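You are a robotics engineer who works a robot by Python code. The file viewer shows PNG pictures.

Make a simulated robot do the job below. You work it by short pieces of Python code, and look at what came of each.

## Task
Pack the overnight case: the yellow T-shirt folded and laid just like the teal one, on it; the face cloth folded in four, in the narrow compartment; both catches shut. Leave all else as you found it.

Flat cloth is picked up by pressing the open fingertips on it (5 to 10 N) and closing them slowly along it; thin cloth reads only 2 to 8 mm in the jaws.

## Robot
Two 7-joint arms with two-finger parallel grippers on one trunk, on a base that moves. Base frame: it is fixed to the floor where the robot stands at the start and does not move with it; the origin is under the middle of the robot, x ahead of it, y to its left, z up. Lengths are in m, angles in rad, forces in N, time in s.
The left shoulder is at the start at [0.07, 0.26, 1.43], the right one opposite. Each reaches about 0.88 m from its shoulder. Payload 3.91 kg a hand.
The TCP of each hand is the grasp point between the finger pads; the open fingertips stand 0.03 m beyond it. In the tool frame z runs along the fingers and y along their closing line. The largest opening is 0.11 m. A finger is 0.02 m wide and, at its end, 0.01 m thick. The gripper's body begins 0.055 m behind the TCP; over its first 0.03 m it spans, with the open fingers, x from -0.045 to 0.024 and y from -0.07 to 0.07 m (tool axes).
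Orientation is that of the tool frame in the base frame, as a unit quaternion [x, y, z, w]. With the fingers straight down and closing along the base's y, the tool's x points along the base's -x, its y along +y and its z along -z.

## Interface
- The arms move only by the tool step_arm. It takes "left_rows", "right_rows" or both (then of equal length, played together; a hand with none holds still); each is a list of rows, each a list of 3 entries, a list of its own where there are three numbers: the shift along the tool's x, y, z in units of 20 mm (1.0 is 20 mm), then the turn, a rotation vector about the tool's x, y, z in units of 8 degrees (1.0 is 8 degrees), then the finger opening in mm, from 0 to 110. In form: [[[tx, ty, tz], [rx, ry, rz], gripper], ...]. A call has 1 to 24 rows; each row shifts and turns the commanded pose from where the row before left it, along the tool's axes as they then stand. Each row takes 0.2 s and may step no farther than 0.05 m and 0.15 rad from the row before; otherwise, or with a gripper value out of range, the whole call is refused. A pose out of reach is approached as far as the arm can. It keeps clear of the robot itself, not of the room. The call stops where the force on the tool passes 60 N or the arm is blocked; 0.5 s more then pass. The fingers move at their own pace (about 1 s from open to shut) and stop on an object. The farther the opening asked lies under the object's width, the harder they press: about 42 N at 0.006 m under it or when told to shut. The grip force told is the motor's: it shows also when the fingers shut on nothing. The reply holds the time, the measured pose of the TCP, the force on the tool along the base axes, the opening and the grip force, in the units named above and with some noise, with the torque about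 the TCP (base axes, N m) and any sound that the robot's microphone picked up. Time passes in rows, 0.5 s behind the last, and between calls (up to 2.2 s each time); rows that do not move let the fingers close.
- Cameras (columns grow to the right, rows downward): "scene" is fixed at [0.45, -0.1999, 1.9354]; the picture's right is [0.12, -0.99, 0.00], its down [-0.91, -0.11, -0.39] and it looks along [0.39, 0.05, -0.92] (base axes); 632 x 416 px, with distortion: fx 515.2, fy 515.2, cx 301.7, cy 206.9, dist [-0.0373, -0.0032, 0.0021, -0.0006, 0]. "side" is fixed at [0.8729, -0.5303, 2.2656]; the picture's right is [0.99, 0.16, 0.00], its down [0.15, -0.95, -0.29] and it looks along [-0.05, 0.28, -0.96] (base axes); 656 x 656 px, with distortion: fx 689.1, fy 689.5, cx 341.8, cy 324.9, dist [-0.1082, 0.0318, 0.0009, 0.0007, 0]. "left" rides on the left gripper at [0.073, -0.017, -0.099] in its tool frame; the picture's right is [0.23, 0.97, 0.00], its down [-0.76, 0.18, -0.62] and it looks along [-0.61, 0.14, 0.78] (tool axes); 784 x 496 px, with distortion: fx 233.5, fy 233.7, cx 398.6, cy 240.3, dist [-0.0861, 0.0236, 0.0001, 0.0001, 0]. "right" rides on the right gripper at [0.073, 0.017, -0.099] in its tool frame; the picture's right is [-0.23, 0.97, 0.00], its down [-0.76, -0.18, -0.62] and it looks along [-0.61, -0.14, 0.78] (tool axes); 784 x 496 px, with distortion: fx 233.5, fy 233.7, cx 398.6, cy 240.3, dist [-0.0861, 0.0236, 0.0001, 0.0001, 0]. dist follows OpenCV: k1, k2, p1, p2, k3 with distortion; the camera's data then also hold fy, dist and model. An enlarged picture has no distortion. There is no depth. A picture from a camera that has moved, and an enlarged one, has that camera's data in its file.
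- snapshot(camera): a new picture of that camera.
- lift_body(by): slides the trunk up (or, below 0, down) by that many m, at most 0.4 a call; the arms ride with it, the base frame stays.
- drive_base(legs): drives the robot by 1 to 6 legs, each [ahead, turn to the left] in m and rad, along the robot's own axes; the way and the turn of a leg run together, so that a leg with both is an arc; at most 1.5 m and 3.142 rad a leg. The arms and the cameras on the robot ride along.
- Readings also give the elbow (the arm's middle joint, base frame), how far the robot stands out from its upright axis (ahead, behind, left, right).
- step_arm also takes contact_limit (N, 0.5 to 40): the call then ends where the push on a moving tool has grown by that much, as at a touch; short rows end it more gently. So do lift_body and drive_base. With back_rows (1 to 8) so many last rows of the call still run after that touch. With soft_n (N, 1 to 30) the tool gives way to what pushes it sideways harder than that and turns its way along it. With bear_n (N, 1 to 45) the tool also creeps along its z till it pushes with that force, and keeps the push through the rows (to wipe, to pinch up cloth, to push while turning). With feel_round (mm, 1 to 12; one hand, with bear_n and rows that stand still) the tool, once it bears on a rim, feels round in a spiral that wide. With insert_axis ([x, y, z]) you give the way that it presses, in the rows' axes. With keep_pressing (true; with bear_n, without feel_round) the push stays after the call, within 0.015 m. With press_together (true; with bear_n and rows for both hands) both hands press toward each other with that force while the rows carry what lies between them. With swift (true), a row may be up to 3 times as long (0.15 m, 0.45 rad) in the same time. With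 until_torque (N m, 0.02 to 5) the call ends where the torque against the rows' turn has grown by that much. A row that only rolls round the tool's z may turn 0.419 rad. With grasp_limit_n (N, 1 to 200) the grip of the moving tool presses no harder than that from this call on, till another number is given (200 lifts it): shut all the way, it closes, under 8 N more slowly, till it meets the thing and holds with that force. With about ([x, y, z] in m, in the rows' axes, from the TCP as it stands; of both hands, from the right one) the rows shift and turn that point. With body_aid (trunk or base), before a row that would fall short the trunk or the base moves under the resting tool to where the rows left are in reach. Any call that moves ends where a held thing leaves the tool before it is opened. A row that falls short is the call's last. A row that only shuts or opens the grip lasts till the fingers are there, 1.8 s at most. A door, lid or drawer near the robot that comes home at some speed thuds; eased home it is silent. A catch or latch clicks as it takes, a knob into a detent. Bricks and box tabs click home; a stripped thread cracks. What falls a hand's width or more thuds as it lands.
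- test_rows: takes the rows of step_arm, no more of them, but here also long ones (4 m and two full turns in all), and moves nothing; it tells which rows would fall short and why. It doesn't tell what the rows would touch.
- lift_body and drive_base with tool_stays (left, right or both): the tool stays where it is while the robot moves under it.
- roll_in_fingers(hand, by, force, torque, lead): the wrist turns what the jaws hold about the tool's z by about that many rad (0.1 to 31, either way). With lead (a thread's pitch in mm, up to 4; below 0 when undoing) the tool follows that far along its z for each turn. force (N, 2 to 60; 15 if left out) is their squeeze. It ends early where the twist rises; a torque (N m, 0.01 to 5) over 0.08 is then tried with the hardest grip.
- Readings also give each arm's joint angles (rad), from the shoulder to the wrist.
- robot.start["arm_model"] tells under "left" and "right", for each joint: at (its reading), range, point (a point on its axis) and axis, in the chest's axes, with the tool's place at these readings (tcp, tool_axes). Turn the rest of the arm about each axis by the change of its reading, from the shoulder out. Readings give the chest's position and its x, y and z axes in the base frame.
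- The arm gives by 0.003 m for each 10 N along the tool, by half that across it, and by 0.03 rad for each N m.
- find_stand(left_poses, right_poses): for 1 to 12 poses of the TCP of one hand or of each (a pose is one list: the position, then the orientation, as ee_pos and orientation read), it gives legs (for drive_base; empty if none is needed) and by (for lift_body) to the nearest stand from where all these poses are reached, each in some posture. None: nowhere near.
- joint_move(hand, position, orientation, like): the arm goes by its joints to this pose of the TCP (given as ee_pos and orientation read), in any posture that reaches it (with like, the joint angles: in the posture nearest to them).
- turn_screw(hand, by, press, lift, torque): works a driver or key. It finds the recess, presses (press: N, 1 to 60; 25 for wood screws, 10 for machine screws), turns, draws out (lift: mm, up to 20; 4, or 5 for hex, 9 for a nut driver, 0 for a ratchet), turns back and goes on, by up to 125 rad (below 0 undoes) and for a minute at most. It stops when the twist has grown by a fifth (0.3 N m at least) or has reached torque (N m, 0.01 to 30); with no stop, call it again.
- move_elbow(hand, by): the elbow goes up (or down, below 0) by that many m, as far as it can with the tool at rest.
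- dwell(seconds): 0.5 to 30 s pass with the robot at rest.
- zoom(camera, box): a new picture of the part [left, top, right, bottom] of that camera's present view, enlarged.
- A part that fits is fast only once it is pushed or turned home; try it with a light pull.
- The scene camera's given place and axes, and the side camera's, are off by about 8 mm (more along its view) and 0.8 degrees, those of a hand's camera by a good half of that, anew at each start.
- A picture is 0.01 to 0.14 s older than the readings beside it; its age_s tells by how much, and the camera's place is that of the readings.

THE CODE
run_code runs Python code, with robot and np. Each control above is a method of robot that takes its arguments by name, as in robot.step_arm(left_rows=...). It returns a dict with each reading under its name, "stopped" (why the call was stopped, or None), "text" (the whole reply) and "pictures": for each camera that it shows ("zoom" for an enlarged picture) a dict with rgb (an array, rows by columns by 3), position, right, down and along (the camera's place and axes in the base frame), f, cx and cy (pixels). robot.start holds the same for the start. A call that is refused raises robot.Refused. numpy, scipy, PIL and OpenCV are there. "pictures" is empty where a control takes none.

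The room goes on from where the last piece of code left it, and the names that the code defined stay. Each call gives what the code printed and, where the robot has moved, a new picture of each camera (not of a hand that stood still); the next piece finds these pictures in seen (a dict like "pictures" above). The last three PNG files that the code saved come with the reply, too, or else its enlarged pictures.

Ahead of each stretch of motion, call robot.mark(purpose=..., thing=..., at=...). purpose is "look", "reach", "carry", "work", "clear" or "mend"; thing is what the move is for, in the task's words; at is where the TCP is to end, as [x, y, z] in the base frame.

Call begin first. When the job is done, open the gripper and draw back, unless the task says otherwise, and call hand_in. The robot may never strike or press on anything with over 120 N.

Request:
begin()

```text
The code runs in /workdir/runs/start0.
time_s: 0.0
left_ee_pos: [0.5897, 0.2901, 0.9789]
left_orientation: [0.0, 1.0, 0.0, 0.0]
left_force: [0.0, 0.0, 0.0]
left_moment: [0.0, 0.0, 0.0]
left_width: 0.11
left_gripper_force: 0.1
left_joint angles: [0.555, -0.023, 0.286, 1.271, -0.637, -1.857, 0.384]
left_elbow: [0.295, 0.26, 1.124]
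right_ee_pos: [0.4811, -0.5619, 0.9618]
right_orientation: [0.0, 1.0, 0.0, 0.0]
right_force: [0.0, 0.0, 0.0]
right_moment: [0.0, 0.0, 0.0]
right_width: 0.11
right_gripper_force: 0.2
right_joint angles: [0.394, 0.279, 0.562, 1.333, 0.045, -1.812, -0.663]
right_elbow: [0.232, -0.38, 1.108]
trunk travel left (down, up): [-0.94, 0.0]
robot x, y, heading: [-0.0021, -0.0001, 0.0]
stands out: [0.64, 0.28, 0.37, 0.63]
chest position: [0.0002, -0.0001, 1.4299]
chest axes: [[1.0, 0.0, -0.0002], [0.0, 1.0, 0.0001], [0.0002, -0.0001, 1.0]]
at 0 s; pictures: scene, right, left, side
```

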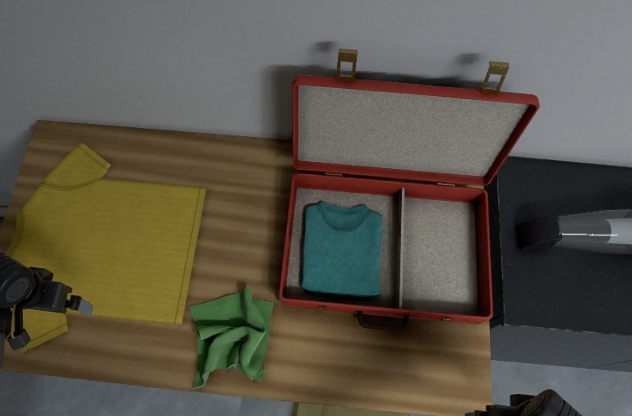

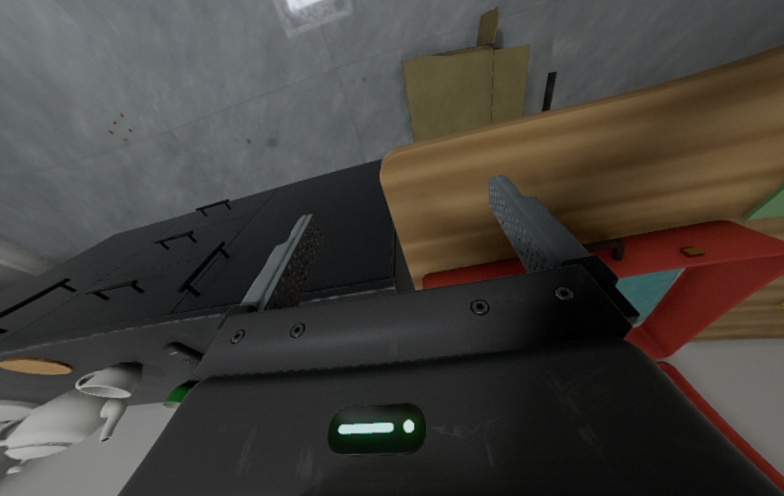

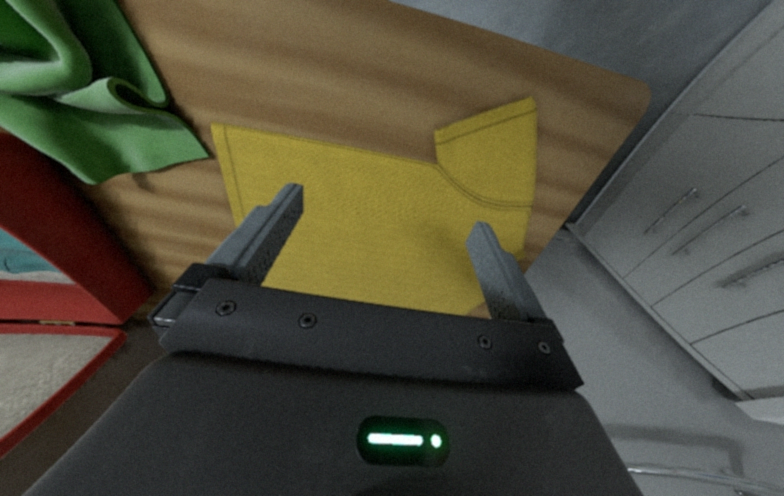

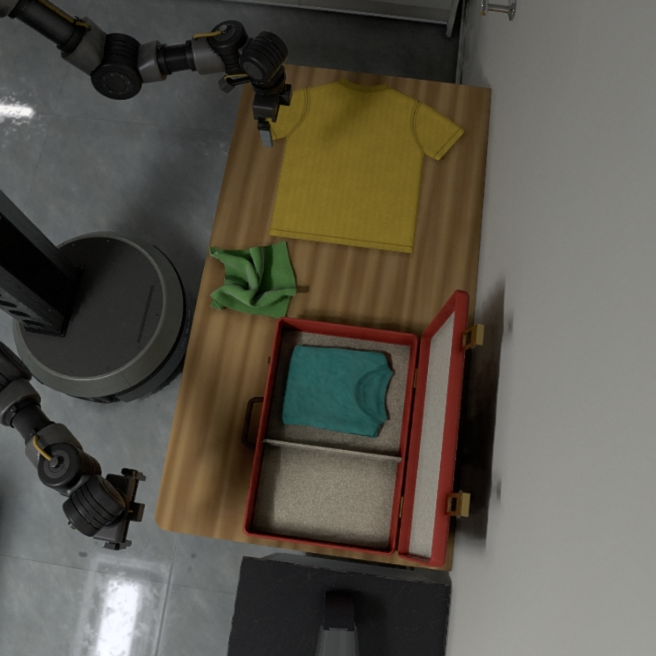

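```python
import os, json
from PIL import Image
print(robot.start.keys())
for k,v in robot.start['pictures'].items():
    print(k, {kk:(vv if kk!='rgb' else vv.shape) for kk,vv in v.items()})
print(robot.start['arm_model'])
z1=robot.zoom(camera='side', box=[240,300,500,580])
z2=robot.zoom(camera='scene', box=[270,150,510,340])
z3=robot.zoom(camera='side', box=[230,60,500,330])
print(z1['text'])
print({kk:(vv if kk!='rgb' else vv.shape) for kk,vv in z1['pictures']['zoom'].items()})
```

```text
dict_keys(['stopped', 'text', 'time_s', 'left_ee_pos', 'left_orientation', 'left_force', 'left_moment', 'left_width', 'left_gripper_force', 'left_joint angles', 'left_elbow', 'right_ee_pos', 'right_orientation', 'right_force', 'right_moment', 'right_width', 'right_gripper_force', 'right_joint angles', 'right_elbow', 'trunk travel left (down, up)', 'robot x, y, heading', 'stands out', 'chest position', 'chest axes', 'pictures', 'arm_model'])
scene {'position': array([ 0.45  , -0.1999,  1.9354]), 'right': array([ 0.1209, -0.9927,  0.    ]), 'down': array([-0.913 , -0.1112, -0.3925]), 'along': array([ 0.3896,  0.0475, -0.9197]), 'f': 515.2, 'cx': 301.7, 'cy': 206.9, 'fy': 515.2, 'dist': array([-0.0373, -0.0032,  0.0021, -0.0006,  0.    ]), 'model': 'radial', 'age_s': 0.078, 'rgb': (416, 632, 3)}
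right {'position': array([ 0.4077, -0.5447,  1.06  ]), 'right': array([2.267e-01, 9.740e-01, 8.000e-04]), 'down': array([ 0.7622, -0.1779,  0.6224]), 'along': array([ 0.6063, -0.1406, -0.7826]), 'f': 233.5, 'cx': 398.6, 'cy': 240.3, 'fy': 233.7, 'dist': array([-0.0861,  0.0236,  0.0001,  0.0001,  0.    ]), 'model': 'radial', 'age_s': 0.044, 'rgb': (496, 784, 3)}
left {'position': array([0.516 , 0.2724, 1.0785]), 'right': array([-0.2283,  0.9736,  0.001 ]), 'down': array([0.7619, 0.178 , 0.6227]), 'along': array([ 0.6062,  0.1429, -0.7824]), 'f': 233.5, 'cx': 398.6, 'cy': 240.3, 'fy': 233.7, 'dist': array([-0.0861,  0.0236,  0.0001,  0.0001,  0.    ]), 'model': 'radial', 'age_s': 0.047, 'rgb': (496, 784, 3)}
side {'position': array([ 0.8729, -0.5303,  2.2656]), 'right': array([0.9871, 0.1599, 0.    ]), 'down': array([ 0.1532, -0.9461, -0.2855]), 'along': array([-0.0456,  0.2818, -0.9584]), 'f': 689.1, 'cx': 341.8, 'cy': 324.9, 'fy': 689.5, 'dist': array([-0.1082,  0.0318,  0.0009,  0.0007,  0.    ]), 'model': 'radial', 'age_s': 0.083, 'rgb': (656, 656, 3)}
{'left': {'at': [0.55536, -0.02339, 0.28693, 1.27147, -0.6367, -1.85738, 0.38345], 'range': [[-1.15192, 2.96706], [-0.40143, 2.56563], [-2.56563, 2.56563], [0.03491, 2.51327], [-1.46608, 1.46608], [-2.00713, 2.00713], [-3.00197, 3.00197]], 'point': [[0.0698, 0.1879, 0.0001], [0.0698, 0.2603, 0.0001], [0.1296, 0.2576, -0.0964], [0.2947, 0.2602, -0.3058], [0.5204, 0.3181, -0.2828], [0.5893, 0.2903, -0.2608], [0.5894, 0.2903, -0.3158]], 'axis': [[0.0, -1.0, 0.0001], [0.8496, 0.0001, 0.5274], [-0.5273, 0.0234, 0.8494], [0.2287, -0.9588, 0.1684], [-0.2625, 0.1059, 0.9591], [-0.3735, -0.9276, 0.0002], [-0.0003, 0.0003, 1.0]], 'slides': [False, False, False, False, False, False, False], 'tcp': [0.5894, 0.2903, -0.4508], 'tool_axes':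 [[-1.0, -0.0006, -0.0003], [-0.0006, 1.0, -0.0003], [0.0003, -0.0003, -1.0]]}, 'right': {'at': [0.39392, 0.27908, 0.56182, 1.33291, 0.04451, -1.81148, -0.6641], 'range': [[-1.15192, 2.96706], [-0.40143, 2.56563], [-2.56563, 2.56563], [0.03491, 2.51327], [-1.46608, 1.46608], [-2.00713, 2.00713], [-3.00197, 3.00197]], 'point': [[0.0698, -0.1876, 0.0001], [0.0698, -0.26, 0.0001], [0.1117, -0.2913, -0.1007], [0.2319, -0.3801, -0.3215], [0.4214, -0.5153, -0.2963], [0.4808, -0.5617, -0.2778], [0.4808, -0.5617, -0.3328]], 'axis': [[0.0, -1.0, 0.0001], [-0.9233, 0.0, -0.384], [0.3691, -0.2755, -0.8876], [-0.5815, -0.8135, 0.0107], [0.1878, -0.1471, -0.9711], [-0.6161, -0.7876, 0.0001], [0.0001, -0.0002, -1.0]], 'slides': [False, False, False, False, False, False, False], 'tcp': [0.4808, -0.5617, -0.4678], 'tool_axes': [[-1.0, -0.0002, -0.0001], [-0.0002, 1.0, -0.0002], [0.0001, -0.0002, -1.0]]}}
2.30 times; it has an f, cx and cy of its own
{'position': array([ 0.8729, -0.5303,  2.2656]), 'right': array([0.9871, 0.1599, 0.    ]), 'down': array([ 0.1532, -0.9461, -0.2855]), 'along': array([-0.0456,  0.2818, -0.9584]), 'f': 1586.9, 'cx': 261.7, 'cy': 57.6, 'age_s': 0.083, 'rgb': (656, 656, 3)}
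at 0 s; pictures: 002_zoom.png, 003_zoom.png, 004_zoom.png
```

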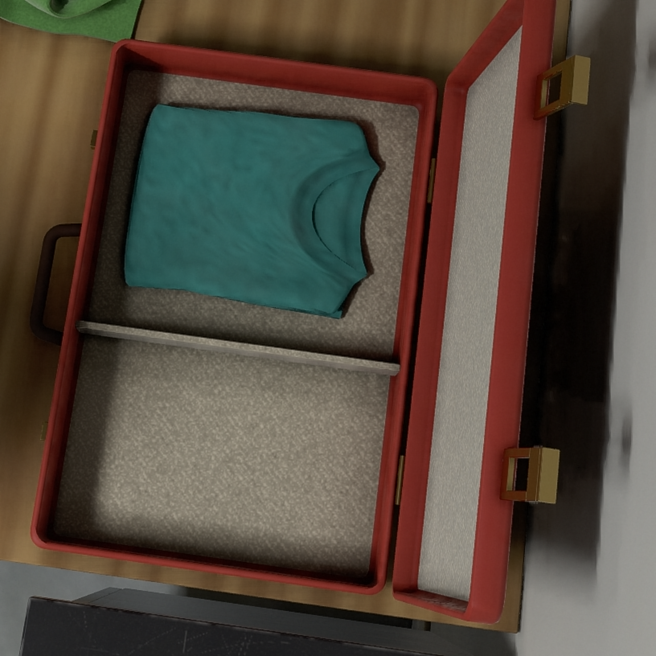

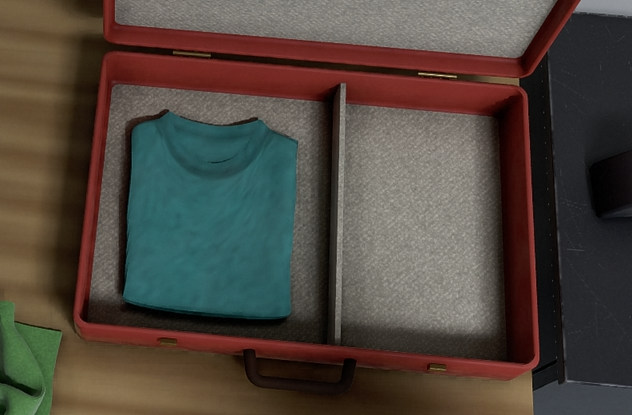

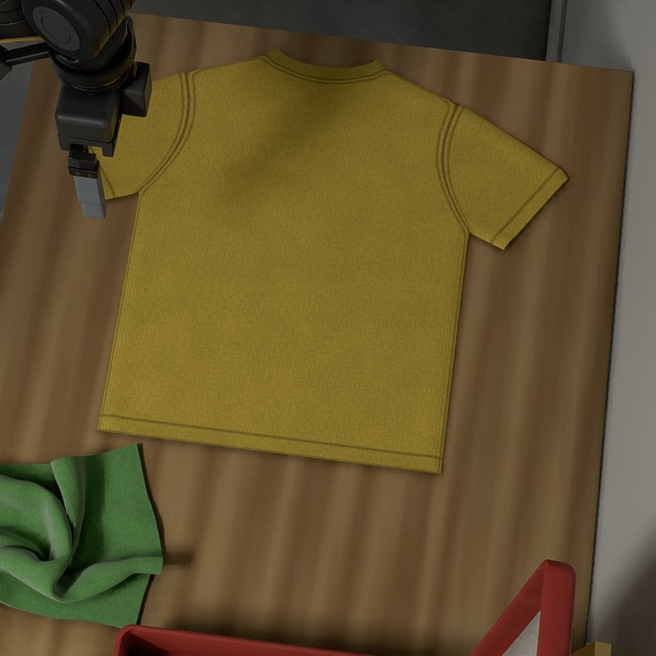

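```python
import cv2
from scipy.spatial.transform import Rotation as Rot
from PIL import Image, ImageDraw
S0=robot.start['pictures']
def Kd(p):
    K=np.array([[p['f'],0,p['cx']],[0,p.get('fy',p['f']),p['cy']],[0,0,1.]])
    d=np.array(p.get('dist',np.zeros(5)),float)
    return K,d
def Rc(p): return np.stack([p['right'],p['down'],p['along']],1)
def ray(p,uv):
    K,d=Kd(p)
    n=cv2.undistortPointsIter(np.array(uv,float).reshape(-1,1,2),K,d,None,None,(cv2.TERM_CRITERIA_COUNT|cv2.TERM_CRITERIA_EPS,50,1e-9)).reshape(-1,2)
    v=np.c_[n,np.ones(len(n))]@Rc(p).T
    return v/np.linalg.norm(v,axis=1,keepdims=True)
def onz(p,uv,z):
    v=ray(p,uv); o=np.array(p['position'])
    t=(z-o[2])/v[:,2]
    r=o+v*t[:,None]
    return r[0] if np.ndim(uv)==1 else r
def proj(p,X):
    X=np.array(X,float).reshape(-1,3)
    c=(X-p['position'])@Rc(p)
    K,d=Kd(p)
    x=c[:,0]/c[:,2]; y=c[:,1]/c[:,2]
    r2=x*x+y*y
    k=1+d[0]*r2+d[1]*r2**2+d[4]*r2**3
    xd=x*k+2*d[2]*x*y+d[3]*(r2+2*x*x); yd=y*k+d[2]*(r2+2*y*y)+2*d[3]*x*y
    uv=np.c_[K[0,0]*xd+K[0,2],K[1,1]*yd+K[1,2]]
    uv[c[:,2]<=0]=-1e4
    return uv
def tri(obs):
    A=np.zeros((3,3)); b=np.zeros(3)
    for p,uv in obs:
        v=ray(p,uv)[0]; M=np.eye(3)-np.outer(v,v); A+=M; b+=M@p['position']
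    X=np.linalg.solve(A,b)
    res=[np.linalg.norm((np.eye(3)-np.outer(ray(p,uv)[0],ray(p,uv)[0]))@(X-p['position'])) for p,uv in obs]
    return X,np.round(res,4)
np.set_printoptions(precision=4,suppress=True,linewidth=160)
def save(img,name):
    Image.fromarray(np.ascontiguousarray(img)).save(name)
def Z(cam,box):
    return robot.zoom(camera=cam,box=box)['pictures']['zoom']
za=Z('scene',[0,110,240,370]); zb=Z('scene',[170,270,300,400]); zc=Z('side',[195,220,315,340])
for z in (za,zb,zc): print(z['rgb'].shape,z['f'],z['cx'],z['cy'])
```

```text
(415, 632, 3) 809.6 538.5 155.2
(415, 632, 3) 1632.6 528.3 -200.0
(656, 656, 3) 3729.1 800.8 573.1
at 0 s; pictures: 005_zoom.png, 006_zoom.png, 007_zoom.png
```

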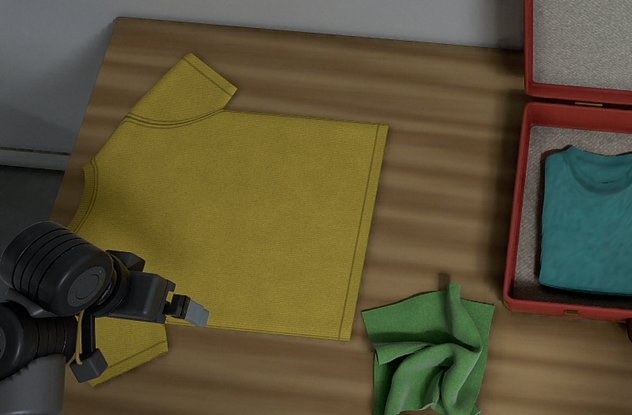

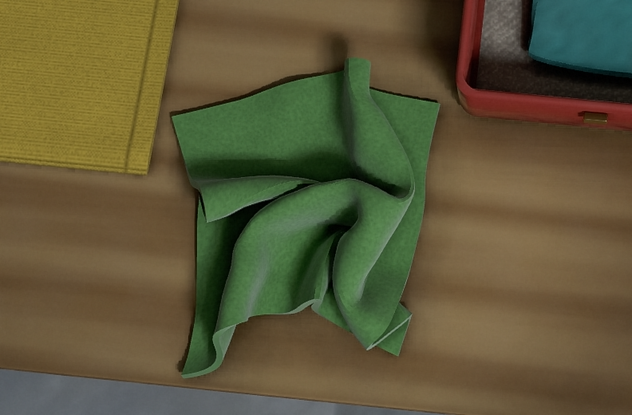

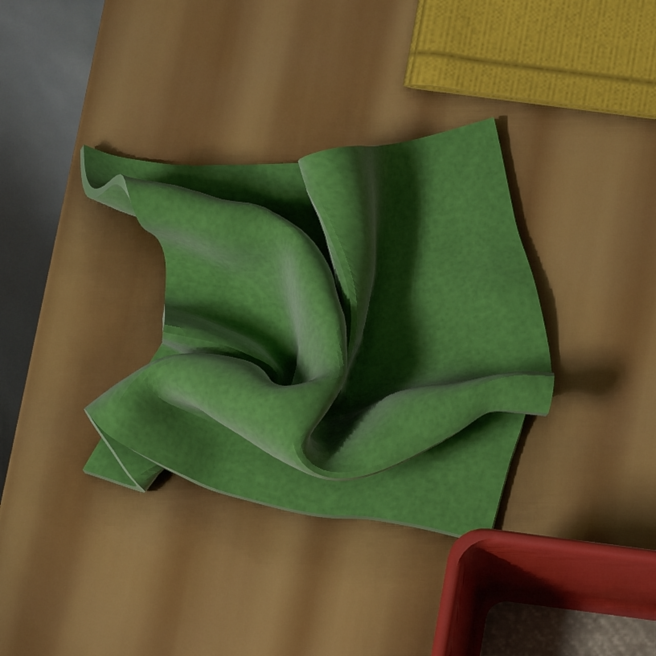

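```python
Z1=z1['pictures']['zoom'];Z2=z2['pictures']['zoom'];Z3=z3['pictures']['zoom']
L0=S0['left'];R0=S0['right']
print('hem near',tri([(Z3,(98,430)),(za,(349,341))]), tri([(Z3,(98,430)),(L0,(211,124))]), tri([(za,(349,341)),(L0,(211,124))]))
print('hem far',tri([(Z3,(441,473)),(za,(388,125))]))
print('armpit far',tri([(Z3,(468,234)),(za,(222,111))]))
print('cuff low',tri([(Z3,(505,249)),(za,(238,91))]))
print('cuff top',tri([(Z3,(569,177)),(za,(190,53))]))
print('shoulder',tri([(Z3,(460,103)),(za,(125,118))]))
print('cloth c1',tri([(zc,(495,118)),(zb,(171,114))]),tri([(zc,(495,118)),(L0,(209,157))]))
print('cloth c near-left',tri([(zc,(83,146)),(zb,(182,376))]))
print('cloth c near-right',tri([(zc,(83,470)),(zb,(399,356))]))
print('cloth ridge',tri([(zc,(553,375)),(zb,(347,59))]))
print('divider far',tri([(Z1,(397,369)),(Z2,(343,85))]))
print('divider near',tri([(Z1,(80,327)),(Z2,(337,345))]))
print('teal collar L',tri([(Z1,(381,166)),(Z2,(166,111))]))
print('teal collar R',tri([(Z1,(369,275)),(Z2,(259,119))]))
print('teal shoulder R',tri([(Z1,(341,317)),(Z2,(298,141))]))
print('teal bottom R',tri([(Z1,(126,285)),(Z2,(290,315))]))
print('teal bottom L',tri([(Z1,(157,105)),(Z2,(124,297))]))
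print('table near right corner',tri([(S0['side'],(157,524)),(R0,(383,152))]))
```

```text
hem near (array([0.6122, 0.0714, 0.8459]), array([0.0034, 0.0034])) (array([0.6077, 0.0835, 0.813 ]), array([0.0032, 0.0032])) (array([0.6156, 0.0827, 0.8096]), array([0.0037, 0.0037]))
hem far (array([0.9366, 0.0846, 0.8342]), array([0.003, 0.003]))
armpit far (array([0.929 , 0.3384, 0.836 ]), array([0.0021, 0.0021]))
cuff low (array([0.9665, 0.326 , 0.8351]), array([0.0001, 0.0001]))
cuff top (array([1.0195, 0.4142, 0.84  ]), array([0.0011, 0.0011]))
shoulder (array([0.9017, 0.4838, 0.8341]), array([0.0002, 0.0002]))
cloth c1 (array([0.6522, 0.0613, 0.8526]), array([0.0039, 0.0039])) (array([0.6468, 0.0741, 0.8154]), array([0.0023, 0.0023]))
cloth c near-left (array([0.4905, 0.0188, 0.8608]), array([0.004, 0.004]))
cloth c near-right (array([ 0.5184, -0.1132,  0.8503]), array([0.005, 0.005]))
cloth ridge (array([ 0.6984, -0.0518,  0.8723]), array([0.004, 0.004]))
divider far (array([ 0.9704, -0.3744,  0.8712]), array([0.0058, 0.0058]))
divider near (array([ 0.6937, -0.3819,  0.8717]), array([0.0074, 0.0074]))
teal collar L (array([ 0.9322, -0.1918,  0.8407]), array([0.005, 0.005]))
teal collar R (array([ 0.9361, -0.2921,  0.8373]), array([0.0056, 0.0056]))
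teal shoulder R (array([ 0.9163, -0.3343,  0.8371]), array([0.0046, 0.0046]))
teal bottom R (array([ 0.7234, -0.3373,  0.8502]), array([0.0063, 0.0063]))
teal bottom L (array([ 0.7208, -0.172 ,  0.8574]), array([0.005, 0.005]))
table near right corner (array([ 0.489 , -0.5845,  0.7817]), array([0.002, 0.002]))
at 0 s; pictures: none, as the robot has not moved
```

```python
zl1=Z('left',[0,0,320,220]); zl2=Z('left',[380,40,680,260]); zr1=Z('right',[480,150,784,380])
for z in (zl1,zl2,zr1): print(z['rgb'].shape,z['f'],z['cx'],z['cy'],z['along'])
```

```text
(501, 784, 3) 490.0 909.9 544.2 [ 0.6062  0.1429 -0.7824]
(501, 784, 3) 494.7 89.4 456.1 [ 0.6062  0.1429 -0.7824]
(501, 784, 3) 470.9 -98.3 196.2 [ 0.6063 -0.1406 -0.7826]
at 0 s; pictures: 008_zoom.png, 009_zoom.png, 010_zoom.png
```

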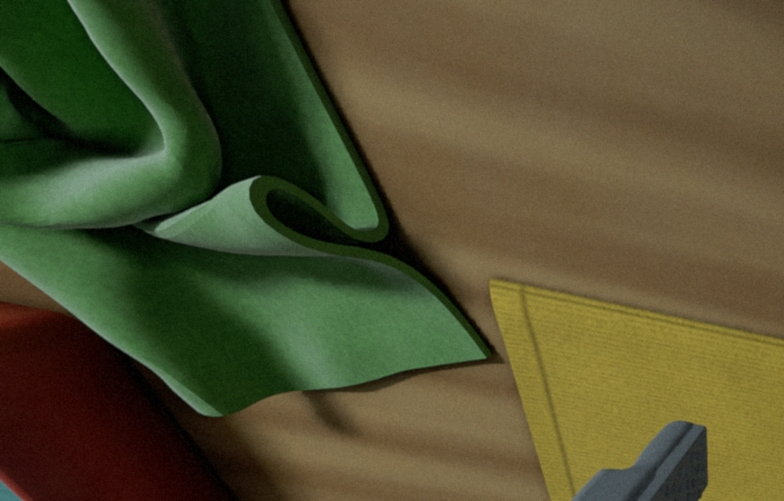

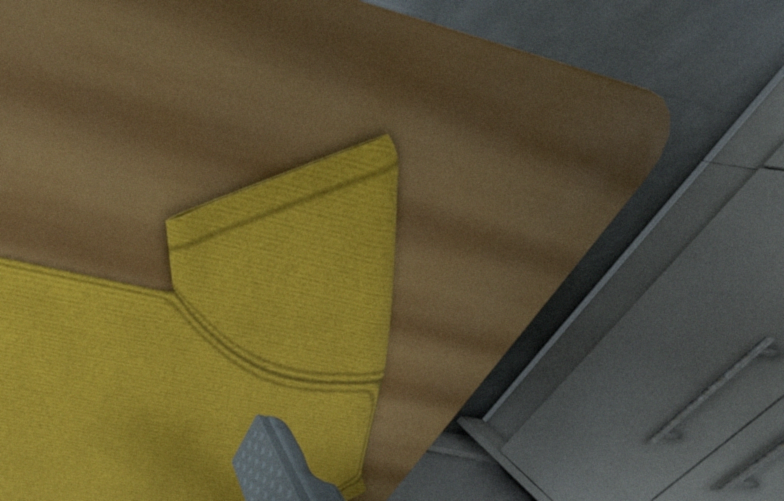

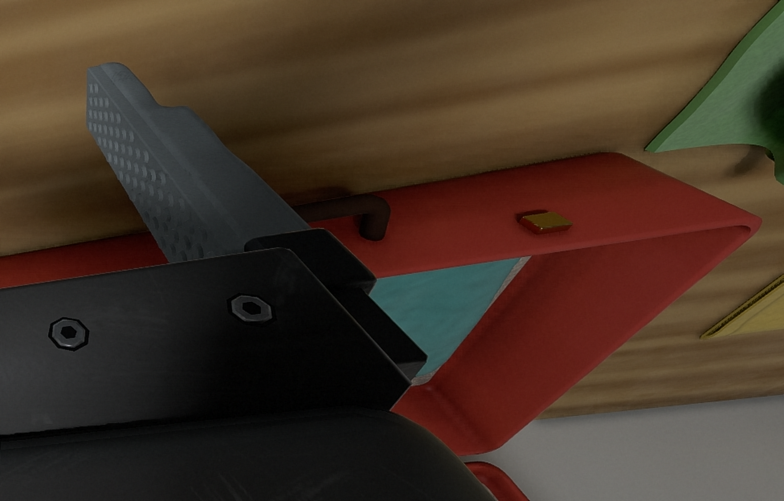

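```python
zg1=Z('side',[235,90,305,160]); zg2=Z('scene',[0,270,110,350]); zg3=Z('side',[90,455,190,555])
for z in (zg1,zg2,zg3): print(z['rgb'].shape,z['f'],z['cx'],z['cy'])
tl=np.array(robot.start['left_ee_pos']); tr=np.array(robot.start['right_ee_pos'])
for z,t in ((zg1,tl),(zg2,tl),(zg3,tr)):
    print(proj(z,[t+[0,0.06,-0.03],t+[0,-0.06,-0.03],t+[0,-0.055,0]]))
```

```text
(656, 656, 3) 6221.1 985.5 2154.2
(415, 632, 3) 2622.2 1585.0 -322.1
(656, 656, 3) 4292.8 1610.6 -815.4
[[418.6299 110.0361]
 [325.5953 537.9186]
 [316.6541 451.102 ]]
[[180.5226 204.8031]
 [490.4199 243.4882]
 [445.4297 225.826 ]]
[[352.5497 152.0129]
 [254.2218 561.4097]
 [227.1464 545.7794]]
at 0 s; pictures: 011_zoom.png, 012_zoom.png, 013_zoom.png
```

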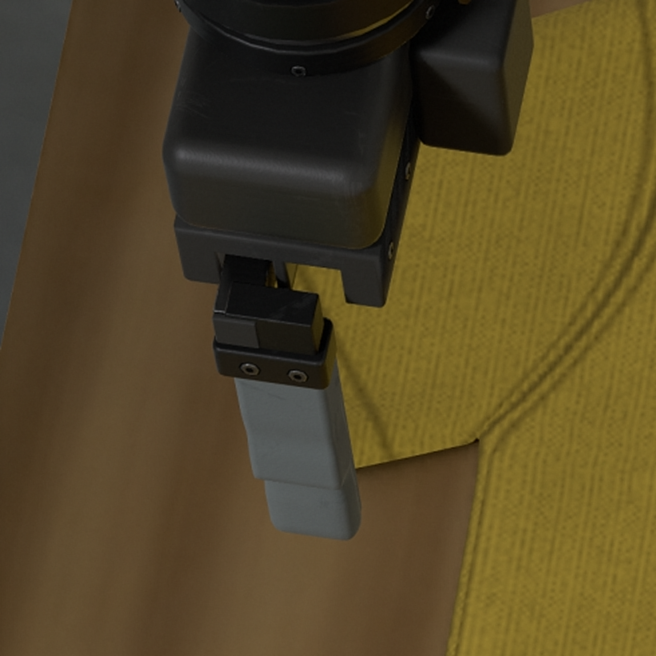

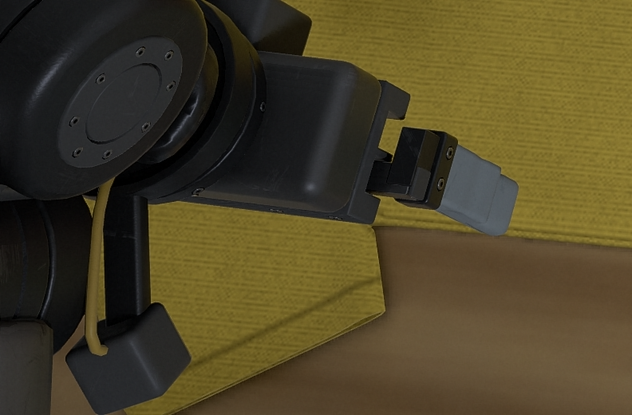

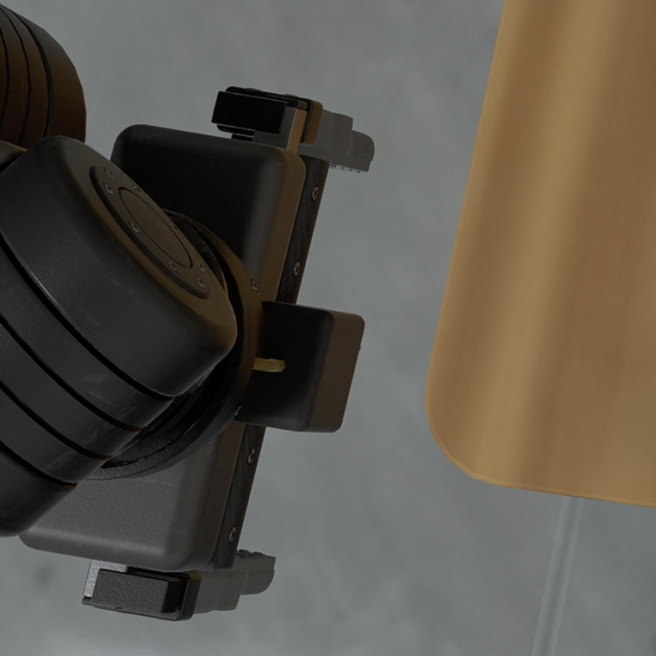

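```python
from scipy.optimize import least_squares
def camname(p):
    for k in ('scene','side','left','right'):
        if np.allclose(p['position'],S0[k]['position'],atol=3e-3): return k
def adj(p,par):
    q=dict(p); R=Rc(p)@Rot.from_rotvec(par[:3]).as_matrix()
    q['position']=np.array(p['position'])+Rc(p)@par[3:6]
    q['right'],q['down'],q['along']=R[:,0],R[:,1],R[:,2]
    return q
pts={
'hemN':([(Z3,(98,430)),(za,(349,341)),(zl1,(490,280)),(zb,(148,174)),(zc,(406,86))],0.002),
'hemF':([(Z3,(441,473)),(za,(388,125)),(zr1,(701,337))],0.002),
'pitF':([(Z3,(468,234)),(za,(222,111))],0.002),
'cufLF':([(Z3,(505,249)),(za,(238,91))],0.002),
'cufTF':([(Z3,(569,177)),(za,(190,53))],0.002),
'shF':([(Z3,(460,103)),(za,(125,118))],0.002),
'pitN':([(zg1,(478,441)),(zl2,(175,291)),(zg2,(374,228))],0.002),
'cufLN':([(zl2,(166,219)),(zg2,(385,312))],0.002),
'cufTN':([(zl2,(388,134)),(za,(93,386))],0.002),
'shN':([(zl2,(384,378)),(Z3,(190,71))],0.002),
'c1':([(zc,(495,118)),(zb,(171,114)),(zl1,(489,357))],None),
'c2':([(zb,(439,103)),(zr1,(646,150))],None),
'c3':([(zc,(83,146)),(zb,(182,376))],None),
'c4':([(zc,(83,470)),(zb,(399,356))],None),
'ridge':([(zc,(553,375)),(zb,(347,59))],None),
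'keepL':([(Z2,(168,341)),(zr1,(546,220)),(Z1,(94,140))],None),
'divF':([(Z1,(397,369)),(Z2,(343,85))],None),
'divN':([(Z1,(80,327)),(Z2,(337,345))],None),
'tcL':([(Z1,(381,166)),(Z2,(166,111))],None),
'tcR':([(Z1,(369,275)),(Z2,(259,119))],None),
'tsR':([(Z1,(341,317)),(Z2,(298,141))],None),
}
known=[(zg1,(312,538),tl+[0,-0.065,-0.03]),(zg2,(511,210),tl+[0,-0.065,-0.03]),(zg3,(372,155),tr+[0.009,0.06,-0.03]),(zg3,(272,573),tr+[0.009,-0.06,-0.03])]
cams=['scene','side','left','right']
def BA(pts,known,zt_prior=None,namer=camname):
    names=list(pts)
    x0=np.r_[np.zeros(24),0.81,np.concatenate([tri(pts[n][0])[0] for n in names])]
    def res(x):
        cp={c:x[6*i:6*i+6] for i,c in enumerate(cams)}; zt=x[24]; r=[]
        for c in cams:
            s=1 if c in('scene','side') else 0.55
            r+=list(cp[c][:3]/(np.radians(0.5)*s))+list(cp[c][3:]/(np.array([0.005,0.005,0.008])*s))
        for i,n in enumerate(names):
            X=x[25+3*i:28+3*i]
            for p,uv in pts[n][0]:
                sg=max(1.5,p['f']*0.0012) if namer(p) in('scene','side') else max(1.5,p['f']*0.004)
                r+=list((proj(adj(p,cp[namer(p)]),X)[0]-uv)/sg)
            if pts[n][1] is not None: r.append((X[2]-zt-pts[n][1])/0.001)
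        for p,uv,X in known:
            r+=list((proj(adj(p,cp[namer(p)]),X)[0]-uv)/(p['f']*0.0015))
        if zt_prior: r.append((zt-zt_prior)/0.0007)
        return np.array(r)
    s=least_squares(res,x0,loss='soft_l1',f_scale=2,x_scale=0.01)
    cov=np.linalg.inv(s.jac.T@s.jac)
    print('cost',s.cost,'zt',s.x[24],np.sqrt(cov[24,24]))
    CP={c:s.x[6*i:6*i+6] for i,c in enumerate(cams)}
    for c in cams: print(c,np.degrees(CP[c][:3]),CP[c][3:])
    P={n:s.x[25+3*i:28+3*i] for i,n in enumerate(names)}
    for i,n in enumerate(names): print(n,P[n],np.sqrt(np.diag(cov)[25+3*i:28+3*i]))
    return CP,P,s.x[24]
CP,P,ZT=BA(pts,known)
```

```text
cost 8.294535715875831 zt 0.8033092717097229 0.003411469616470598
scene [-0.4459  0.084   0.2032] [ 0.0005  0.0043 -0.0078]
side [-0.0844  0.0397  0.0079] [ 0.0002 -0.0002  0.0084]
left [0.0774 0.07   0.1273] [ 0.0021 -0.0021 -0.0029]
right [-0.0472  0.1185  0.0506] [ 0.0001  0.0008 -0.002 ]
hemN [0.6065 0.082  0.8055] [0.0013 0.0016 0.0034]
hemF [0.9372 0.0908 0.8052] [0.0022 0.0022 0.0035]
pitF [0.9304 0.3508 0.8053] [0.0025 0.0029 0.0035]
cufLF [0.9685 0.3378 0.8053] [0.0026 0.0029 0.0035]
cufTF [1.0237 0.4302 0.8054] [0.0028 0.0032 0.0036]
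shF [0.9025 0.4984 0.8052] [0.0027 0.0033 0.0036]
pitN [0.5976 0.3435 0.8054] [0.0016 0.0024 0.0035]
cufLN [0.5636 0.3273 0.8054] [0.0016 0.0023 0.0035]
cufTN [0.5055 0.4161 0.8053] [0.0017 0.0028 0.0036]
shN [0.6219 0.4914 0.8051] [0.0021 0.0033 0.0035]
c1 [0.647  0.0728 0.8091] [0.0015 0.0017 0.0037]
c2 [ 0.679  -0.1107  0.8054] [0.0017 0.0019 0.0034]
c3 [0.4797 0.0303 0.8148] [0.0015 0.0025 0.0075]
c4 [ 0.5088 -0.1078  0.8102] [0.0015 0.0019 0.0072]
ridge [ 0.6944 -0.0462  0.8382] [0.0017 0.0021 0.0066]
keepL [ 0.6701 -0.2187  0.8568] [0.0015 0.0016 0.0031]
divF [ 0.969  -0.3775  0.8502] [0.0024 0.0019 0.0072]
divN [ 0.6885 -0.3846  0.8458] [0.0017 0.0017 0.007 ]
tcL [ 0.9316 -0.1916  0.8148] [0.0024 0.002  0.0071]
tcR [ 0.9349 -0.2937  0.8131] [0.0024 0.0019 0.0073]
tsR [ 0.9145 -0.3367  0.8134] [0.0024 0.0019 0.0076]
at 0 s; pictures: none, as the robot has not moved
```

```python
def cal(p,cam): return adj(p,CP[cam])
def ortho(p,z,xr,yr,res=0.001,grid=0.05,name=None,marks=()):
    # picture: up = +x, left = +y
    xs=np.arange(xr[1],xr[0],-res); ys=np.arange(yr[1],yr[0],-res)
    X,Y=np.meshgrid(xs,ys,indexing='ij')
    uv=proj(p,np.c_[X.ravel(),Y.ravel(),np.full(X.size,z)]).reshape(*X.shape,2).astype(np.float32)
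    img=cv2.remap(np.ascontiguousarray(p['rgb']),uv[...,0],uv[...,1],cv2.INTER_CUBIC)
    img=np.clip(img.astype(float)*1.35,0,255).astype(np.uint8)
    if grid:
        ov=img.copy()
        for x in np.arange(np.ceil(xr[0]/grid)*grid,xr[1],grid):
            r=int(round((xr[1]-x)/res)); cv2.line(ov,(0,r),(img.shape[1],r),(255,255,255),1)
        for y in np.arange(np.ceil(yr[0]/grid)*grid,yr[1],grid):
            c=int(round((yr[1]-y)/res)); cv2.line(ov,(c,0),(c,img.shape[0]),(255,255,255),1)
        img=cv2.addWeighted(ov,0.25,img,0.75,0)
        for x in np.arange(np.ceil(xr[0]/grid)*grid,xr[1],grid):
            r=int(round((xr[1]-x)/res)); cv2.putText(img,'%.2f'%x,(2,r-2),0,0.4,(255,255,255),1)
        for y in np.arange(np.ceil(yr[0]/grid)*grid,yr[1],grid):
            c=int(round((yr[1]-y)/res)); cv2.putText(img,'%.2f'%y,(c+2,12),0,0.4,(255,255,255),1)
    for m in marks:
        cv2.circle(img,(int(round((yr[1]-m[1])/res)),int(round((xr[1]-m[0])/res))),4,(255,0,255),1)
    if name: save(img,name)
    return img
zs=Z('side',[150,40,520,410])
o=ortho(cal(zs,'side'),0.805,(0.42,1.14),(-0.25,0.62),0.0008,name='o1.png')
o=ortho(cal(Z1,'side'),0.82,(0.58,1.14),(-0.66,-0.06),0.0006,name='o2.png')
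o=ortho(cal(Z2,'scene'),0.82,(0.58,1.14),(-0.66,-0.06),0.0006,name='o3.png')
```

```text
at 0 s; pictures: o1.png, o2.png, o3.png
```

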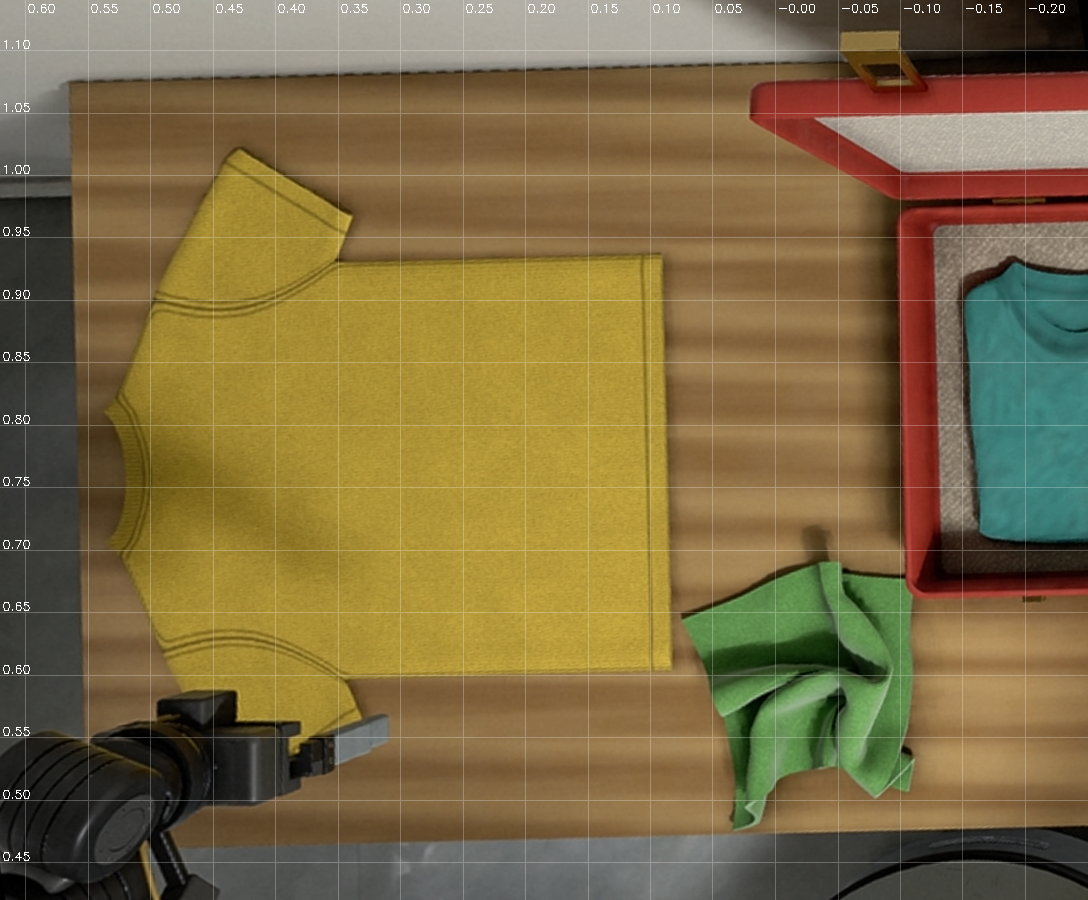

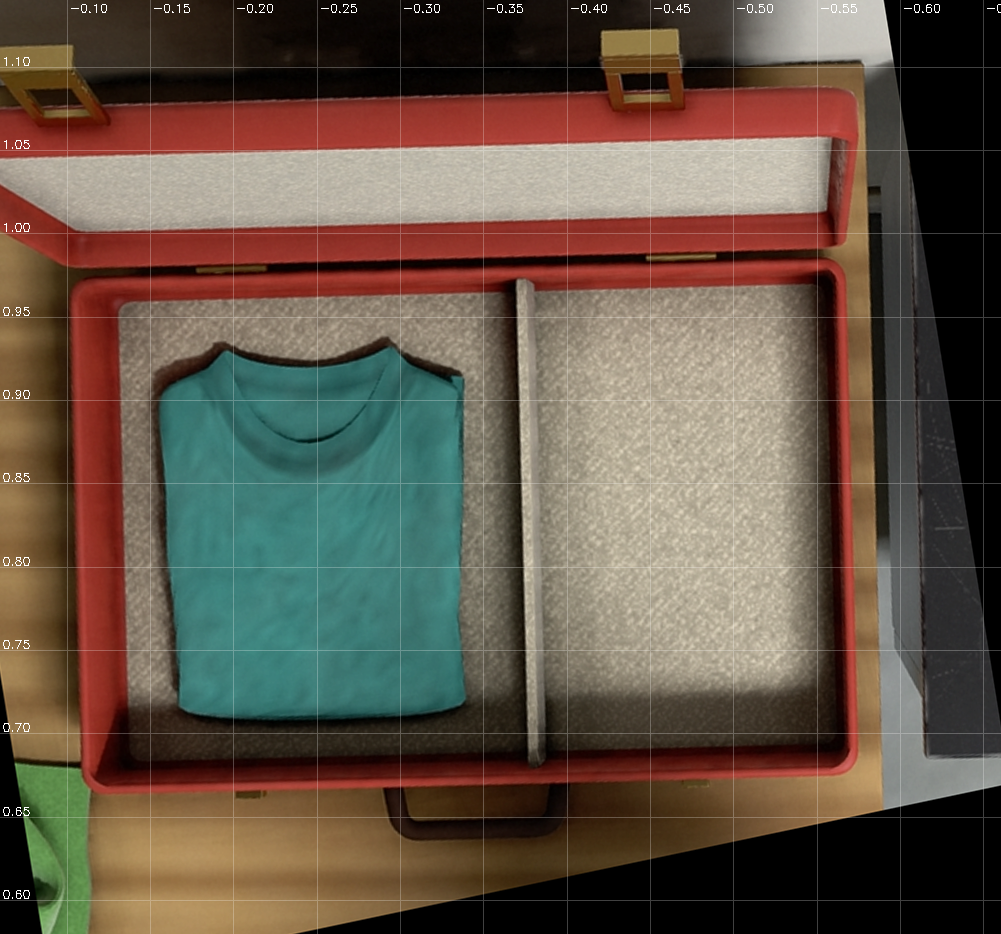

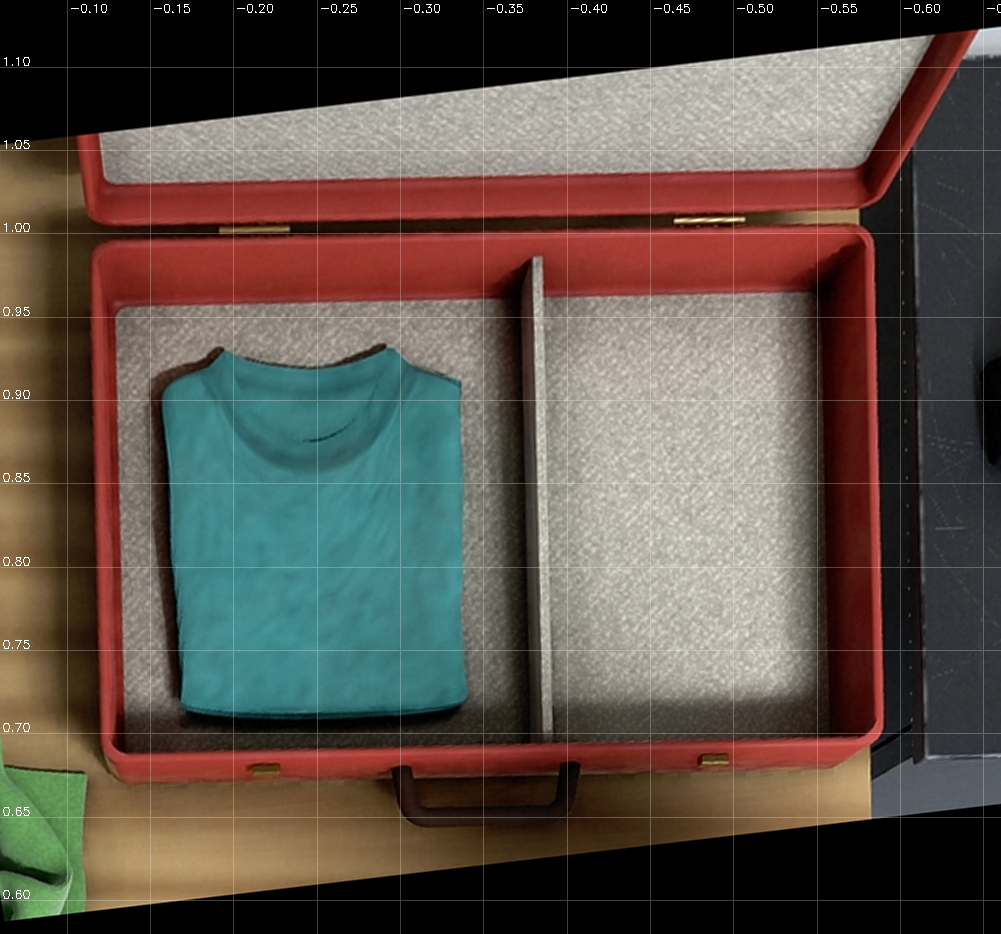

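```python
zk=Z('side',[0,170,260,430]); zcat=Z('scene',[320,35,520,110]); zfl=Z('right',[330,0,784,230])
sd=cal(S0['side'],'side'); 
for z in (0.2,0.25,0.3,0.35): print(z, onz(sd,[(186,318),(103,232),(100,392),(14,320),(78,268),(65,335)],z)[:,:2].round(3).tolist())
rr=cal(R0,'right')
print('cardboard',onz(rr,[(403,62),(529,44),(525,115),(413,143),(490,10),(552,73),(546,110)],0.0))
print('floor seen along edge',onz(rr,[(390,150),(500,122),(600,100),(700,75),(780,53)],0.0))
print('edge',onz(rr,[(390,150),(500,122),(600,100),(700,75),(780,53)],0.803))
ll=cal(L0,'left')
print('left floor along edge',onz(ll,[(390,0),(500,38),(640,80)],0.0),onz(ll,[(390,0),(500,38),(640,80)],0.803))
print('cabinet left floor',onz(ll,[(570,228),(660,310),(770,400),(690,100),(760,20)],0.0))
```

```text
0.2 [[0.29, 0.018], [-0.051, 0.264], [0.078, -0.256], [-0.261, -0.077], [-0.1, 0.128], [-0.081, -0.098]]
0.25 [[0.304, 0.005], [-0.029, 0.245], [0.097, -0.263], [-0.234, -0.088], [-0.077, 0.112], [-0.057, -0.108]]
0.3 [[0.318, -0.008], [-0.007, 0.225], [0.117, -0.269], [-0.206, -0.099], [-0.053, 0.096], [-0.034, -0.119]]
0.35 [[0.332, -0.021], [0.016, 0.206], [0.136, -0.276], [-0.179, -0.11], [-0.029, 0.08], [-0.011, -0.129]]
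cardboard [[ 0.4097 -0.5252  0.    ]
 [ 0.4515 -0.0647  0.    ]
 [ 0.6964 -0.0617  0.    ]
 [ 0.7116 -0.5468  0.    ]
 [ 0.3289 -0.2044  0.    ]
 [ 0.5616  0.0323  0.    ]
 [ 0.6937  0.0258  0.    ]]
floor seen along edge [[ 0.7185 -0.6533  0.    ]
 [ 0.7037 -0.167   0.    ]
 [ 0.699   0.2475  0.    ]
 [ 0.6978  0.5979  0.    ]
 [ 0.706   0.799   0.    ]]
edge [[ 0.4831 -0.571   0.803 ]
 [ 0.4794 -0.4524  0.803 ]
 [ 0.4783 -0.3513  0.803 ]
 [ 0.478  -0.2659  0.803 ]
 [ 0.48   -0.2168  0.803 ]]
left floor along edge [[0.3432 0.2079 0.    ]
 [0.3471 0.6181 0.    ]
 [0.3225 1.2339 0.    ]] [[0.4689 0.2568 0.803 ]
 [0.4699 0.3619 0.803 ]
 [0.4636 0.5196 0.803 ]]
cabinet left floor [[1.027  1.4402 0.    ]
 [1.5865 2.8512 0.    ]
 [2.9674 6.2348 0.    ]
 [0.3325 1.4995 0.    ]
 [0.1298 1.4592 0.    ]]
at 0 s; pictures: 015_zoom.png, 016_zoom.png, 017_zoom.png
```

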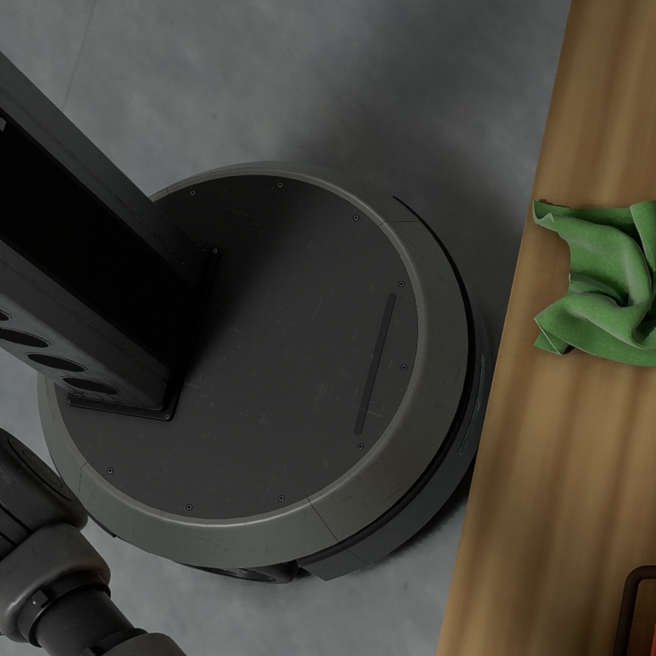

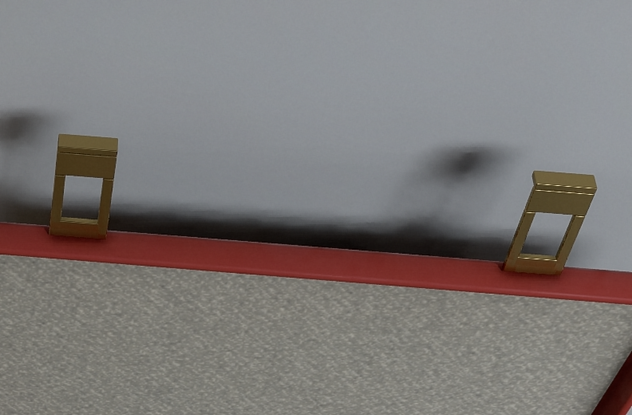

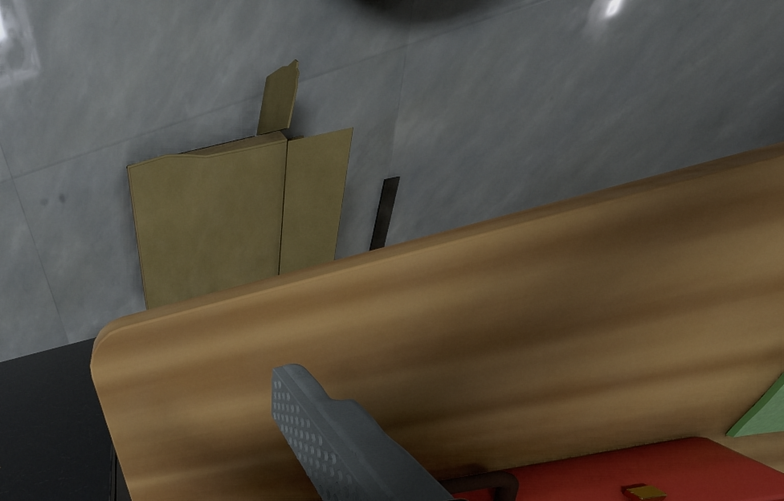

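```python
zq=Z('scene',[270,340,480,416]); zq2=Z('right',[390,0,570,150]); zq3=Z('side',[440,300,500,370])
sc=cal(S0['scene'],'scene')
for z in (0,0.1,0.2,0.3,0.4): print(z,onz(sc,[(297,403),(296,415),(400,410)],z)[:,:2].round(3).tolist(), onz(rr,[(403,62),(529,44),(525,115),(490,10)],z)[:,:2].round(3).tolist())
```

```text
0 [[0.501, -0.178], [0.461, -0.179], [0.519, -0.541]] [[0.41, -0.525], [0.452, -0.065], [0.696, -0.062], [0.329, -0.204]]
0.1 [[0.498, -0.179], [0.46, -0.18], [0.515, -0.524]] [[0.409, -0.527], [0.447, -0.11], [0.669, -0.107], [0.336, -0.236]]
0.2 [[0.495, -0.18], [0.459, -0.181], [0.511, -0.506]] [[0.409, -0.529], [0.443, -0.155], [0.642, -0.153], [0.344, -0.268]]
0.3 [[0.492, -0.181], [0.458, -0.182], [0.507, -0.489]] [[0.409, -0.531], [0.439, -0.2], [0.615, -0.198], [0.351, -0.3]]
0.4 [[0.489, -0.183], [0.457, -0.184], [0.503, -0.471]] [[0.409, -0.532], [0.435, -0.245], [0.587, -0.244], [0.358, -0.332]]
at 0 s; pictures: 018_zoom.png, 019_zoom.png, 020_zoom.png
```

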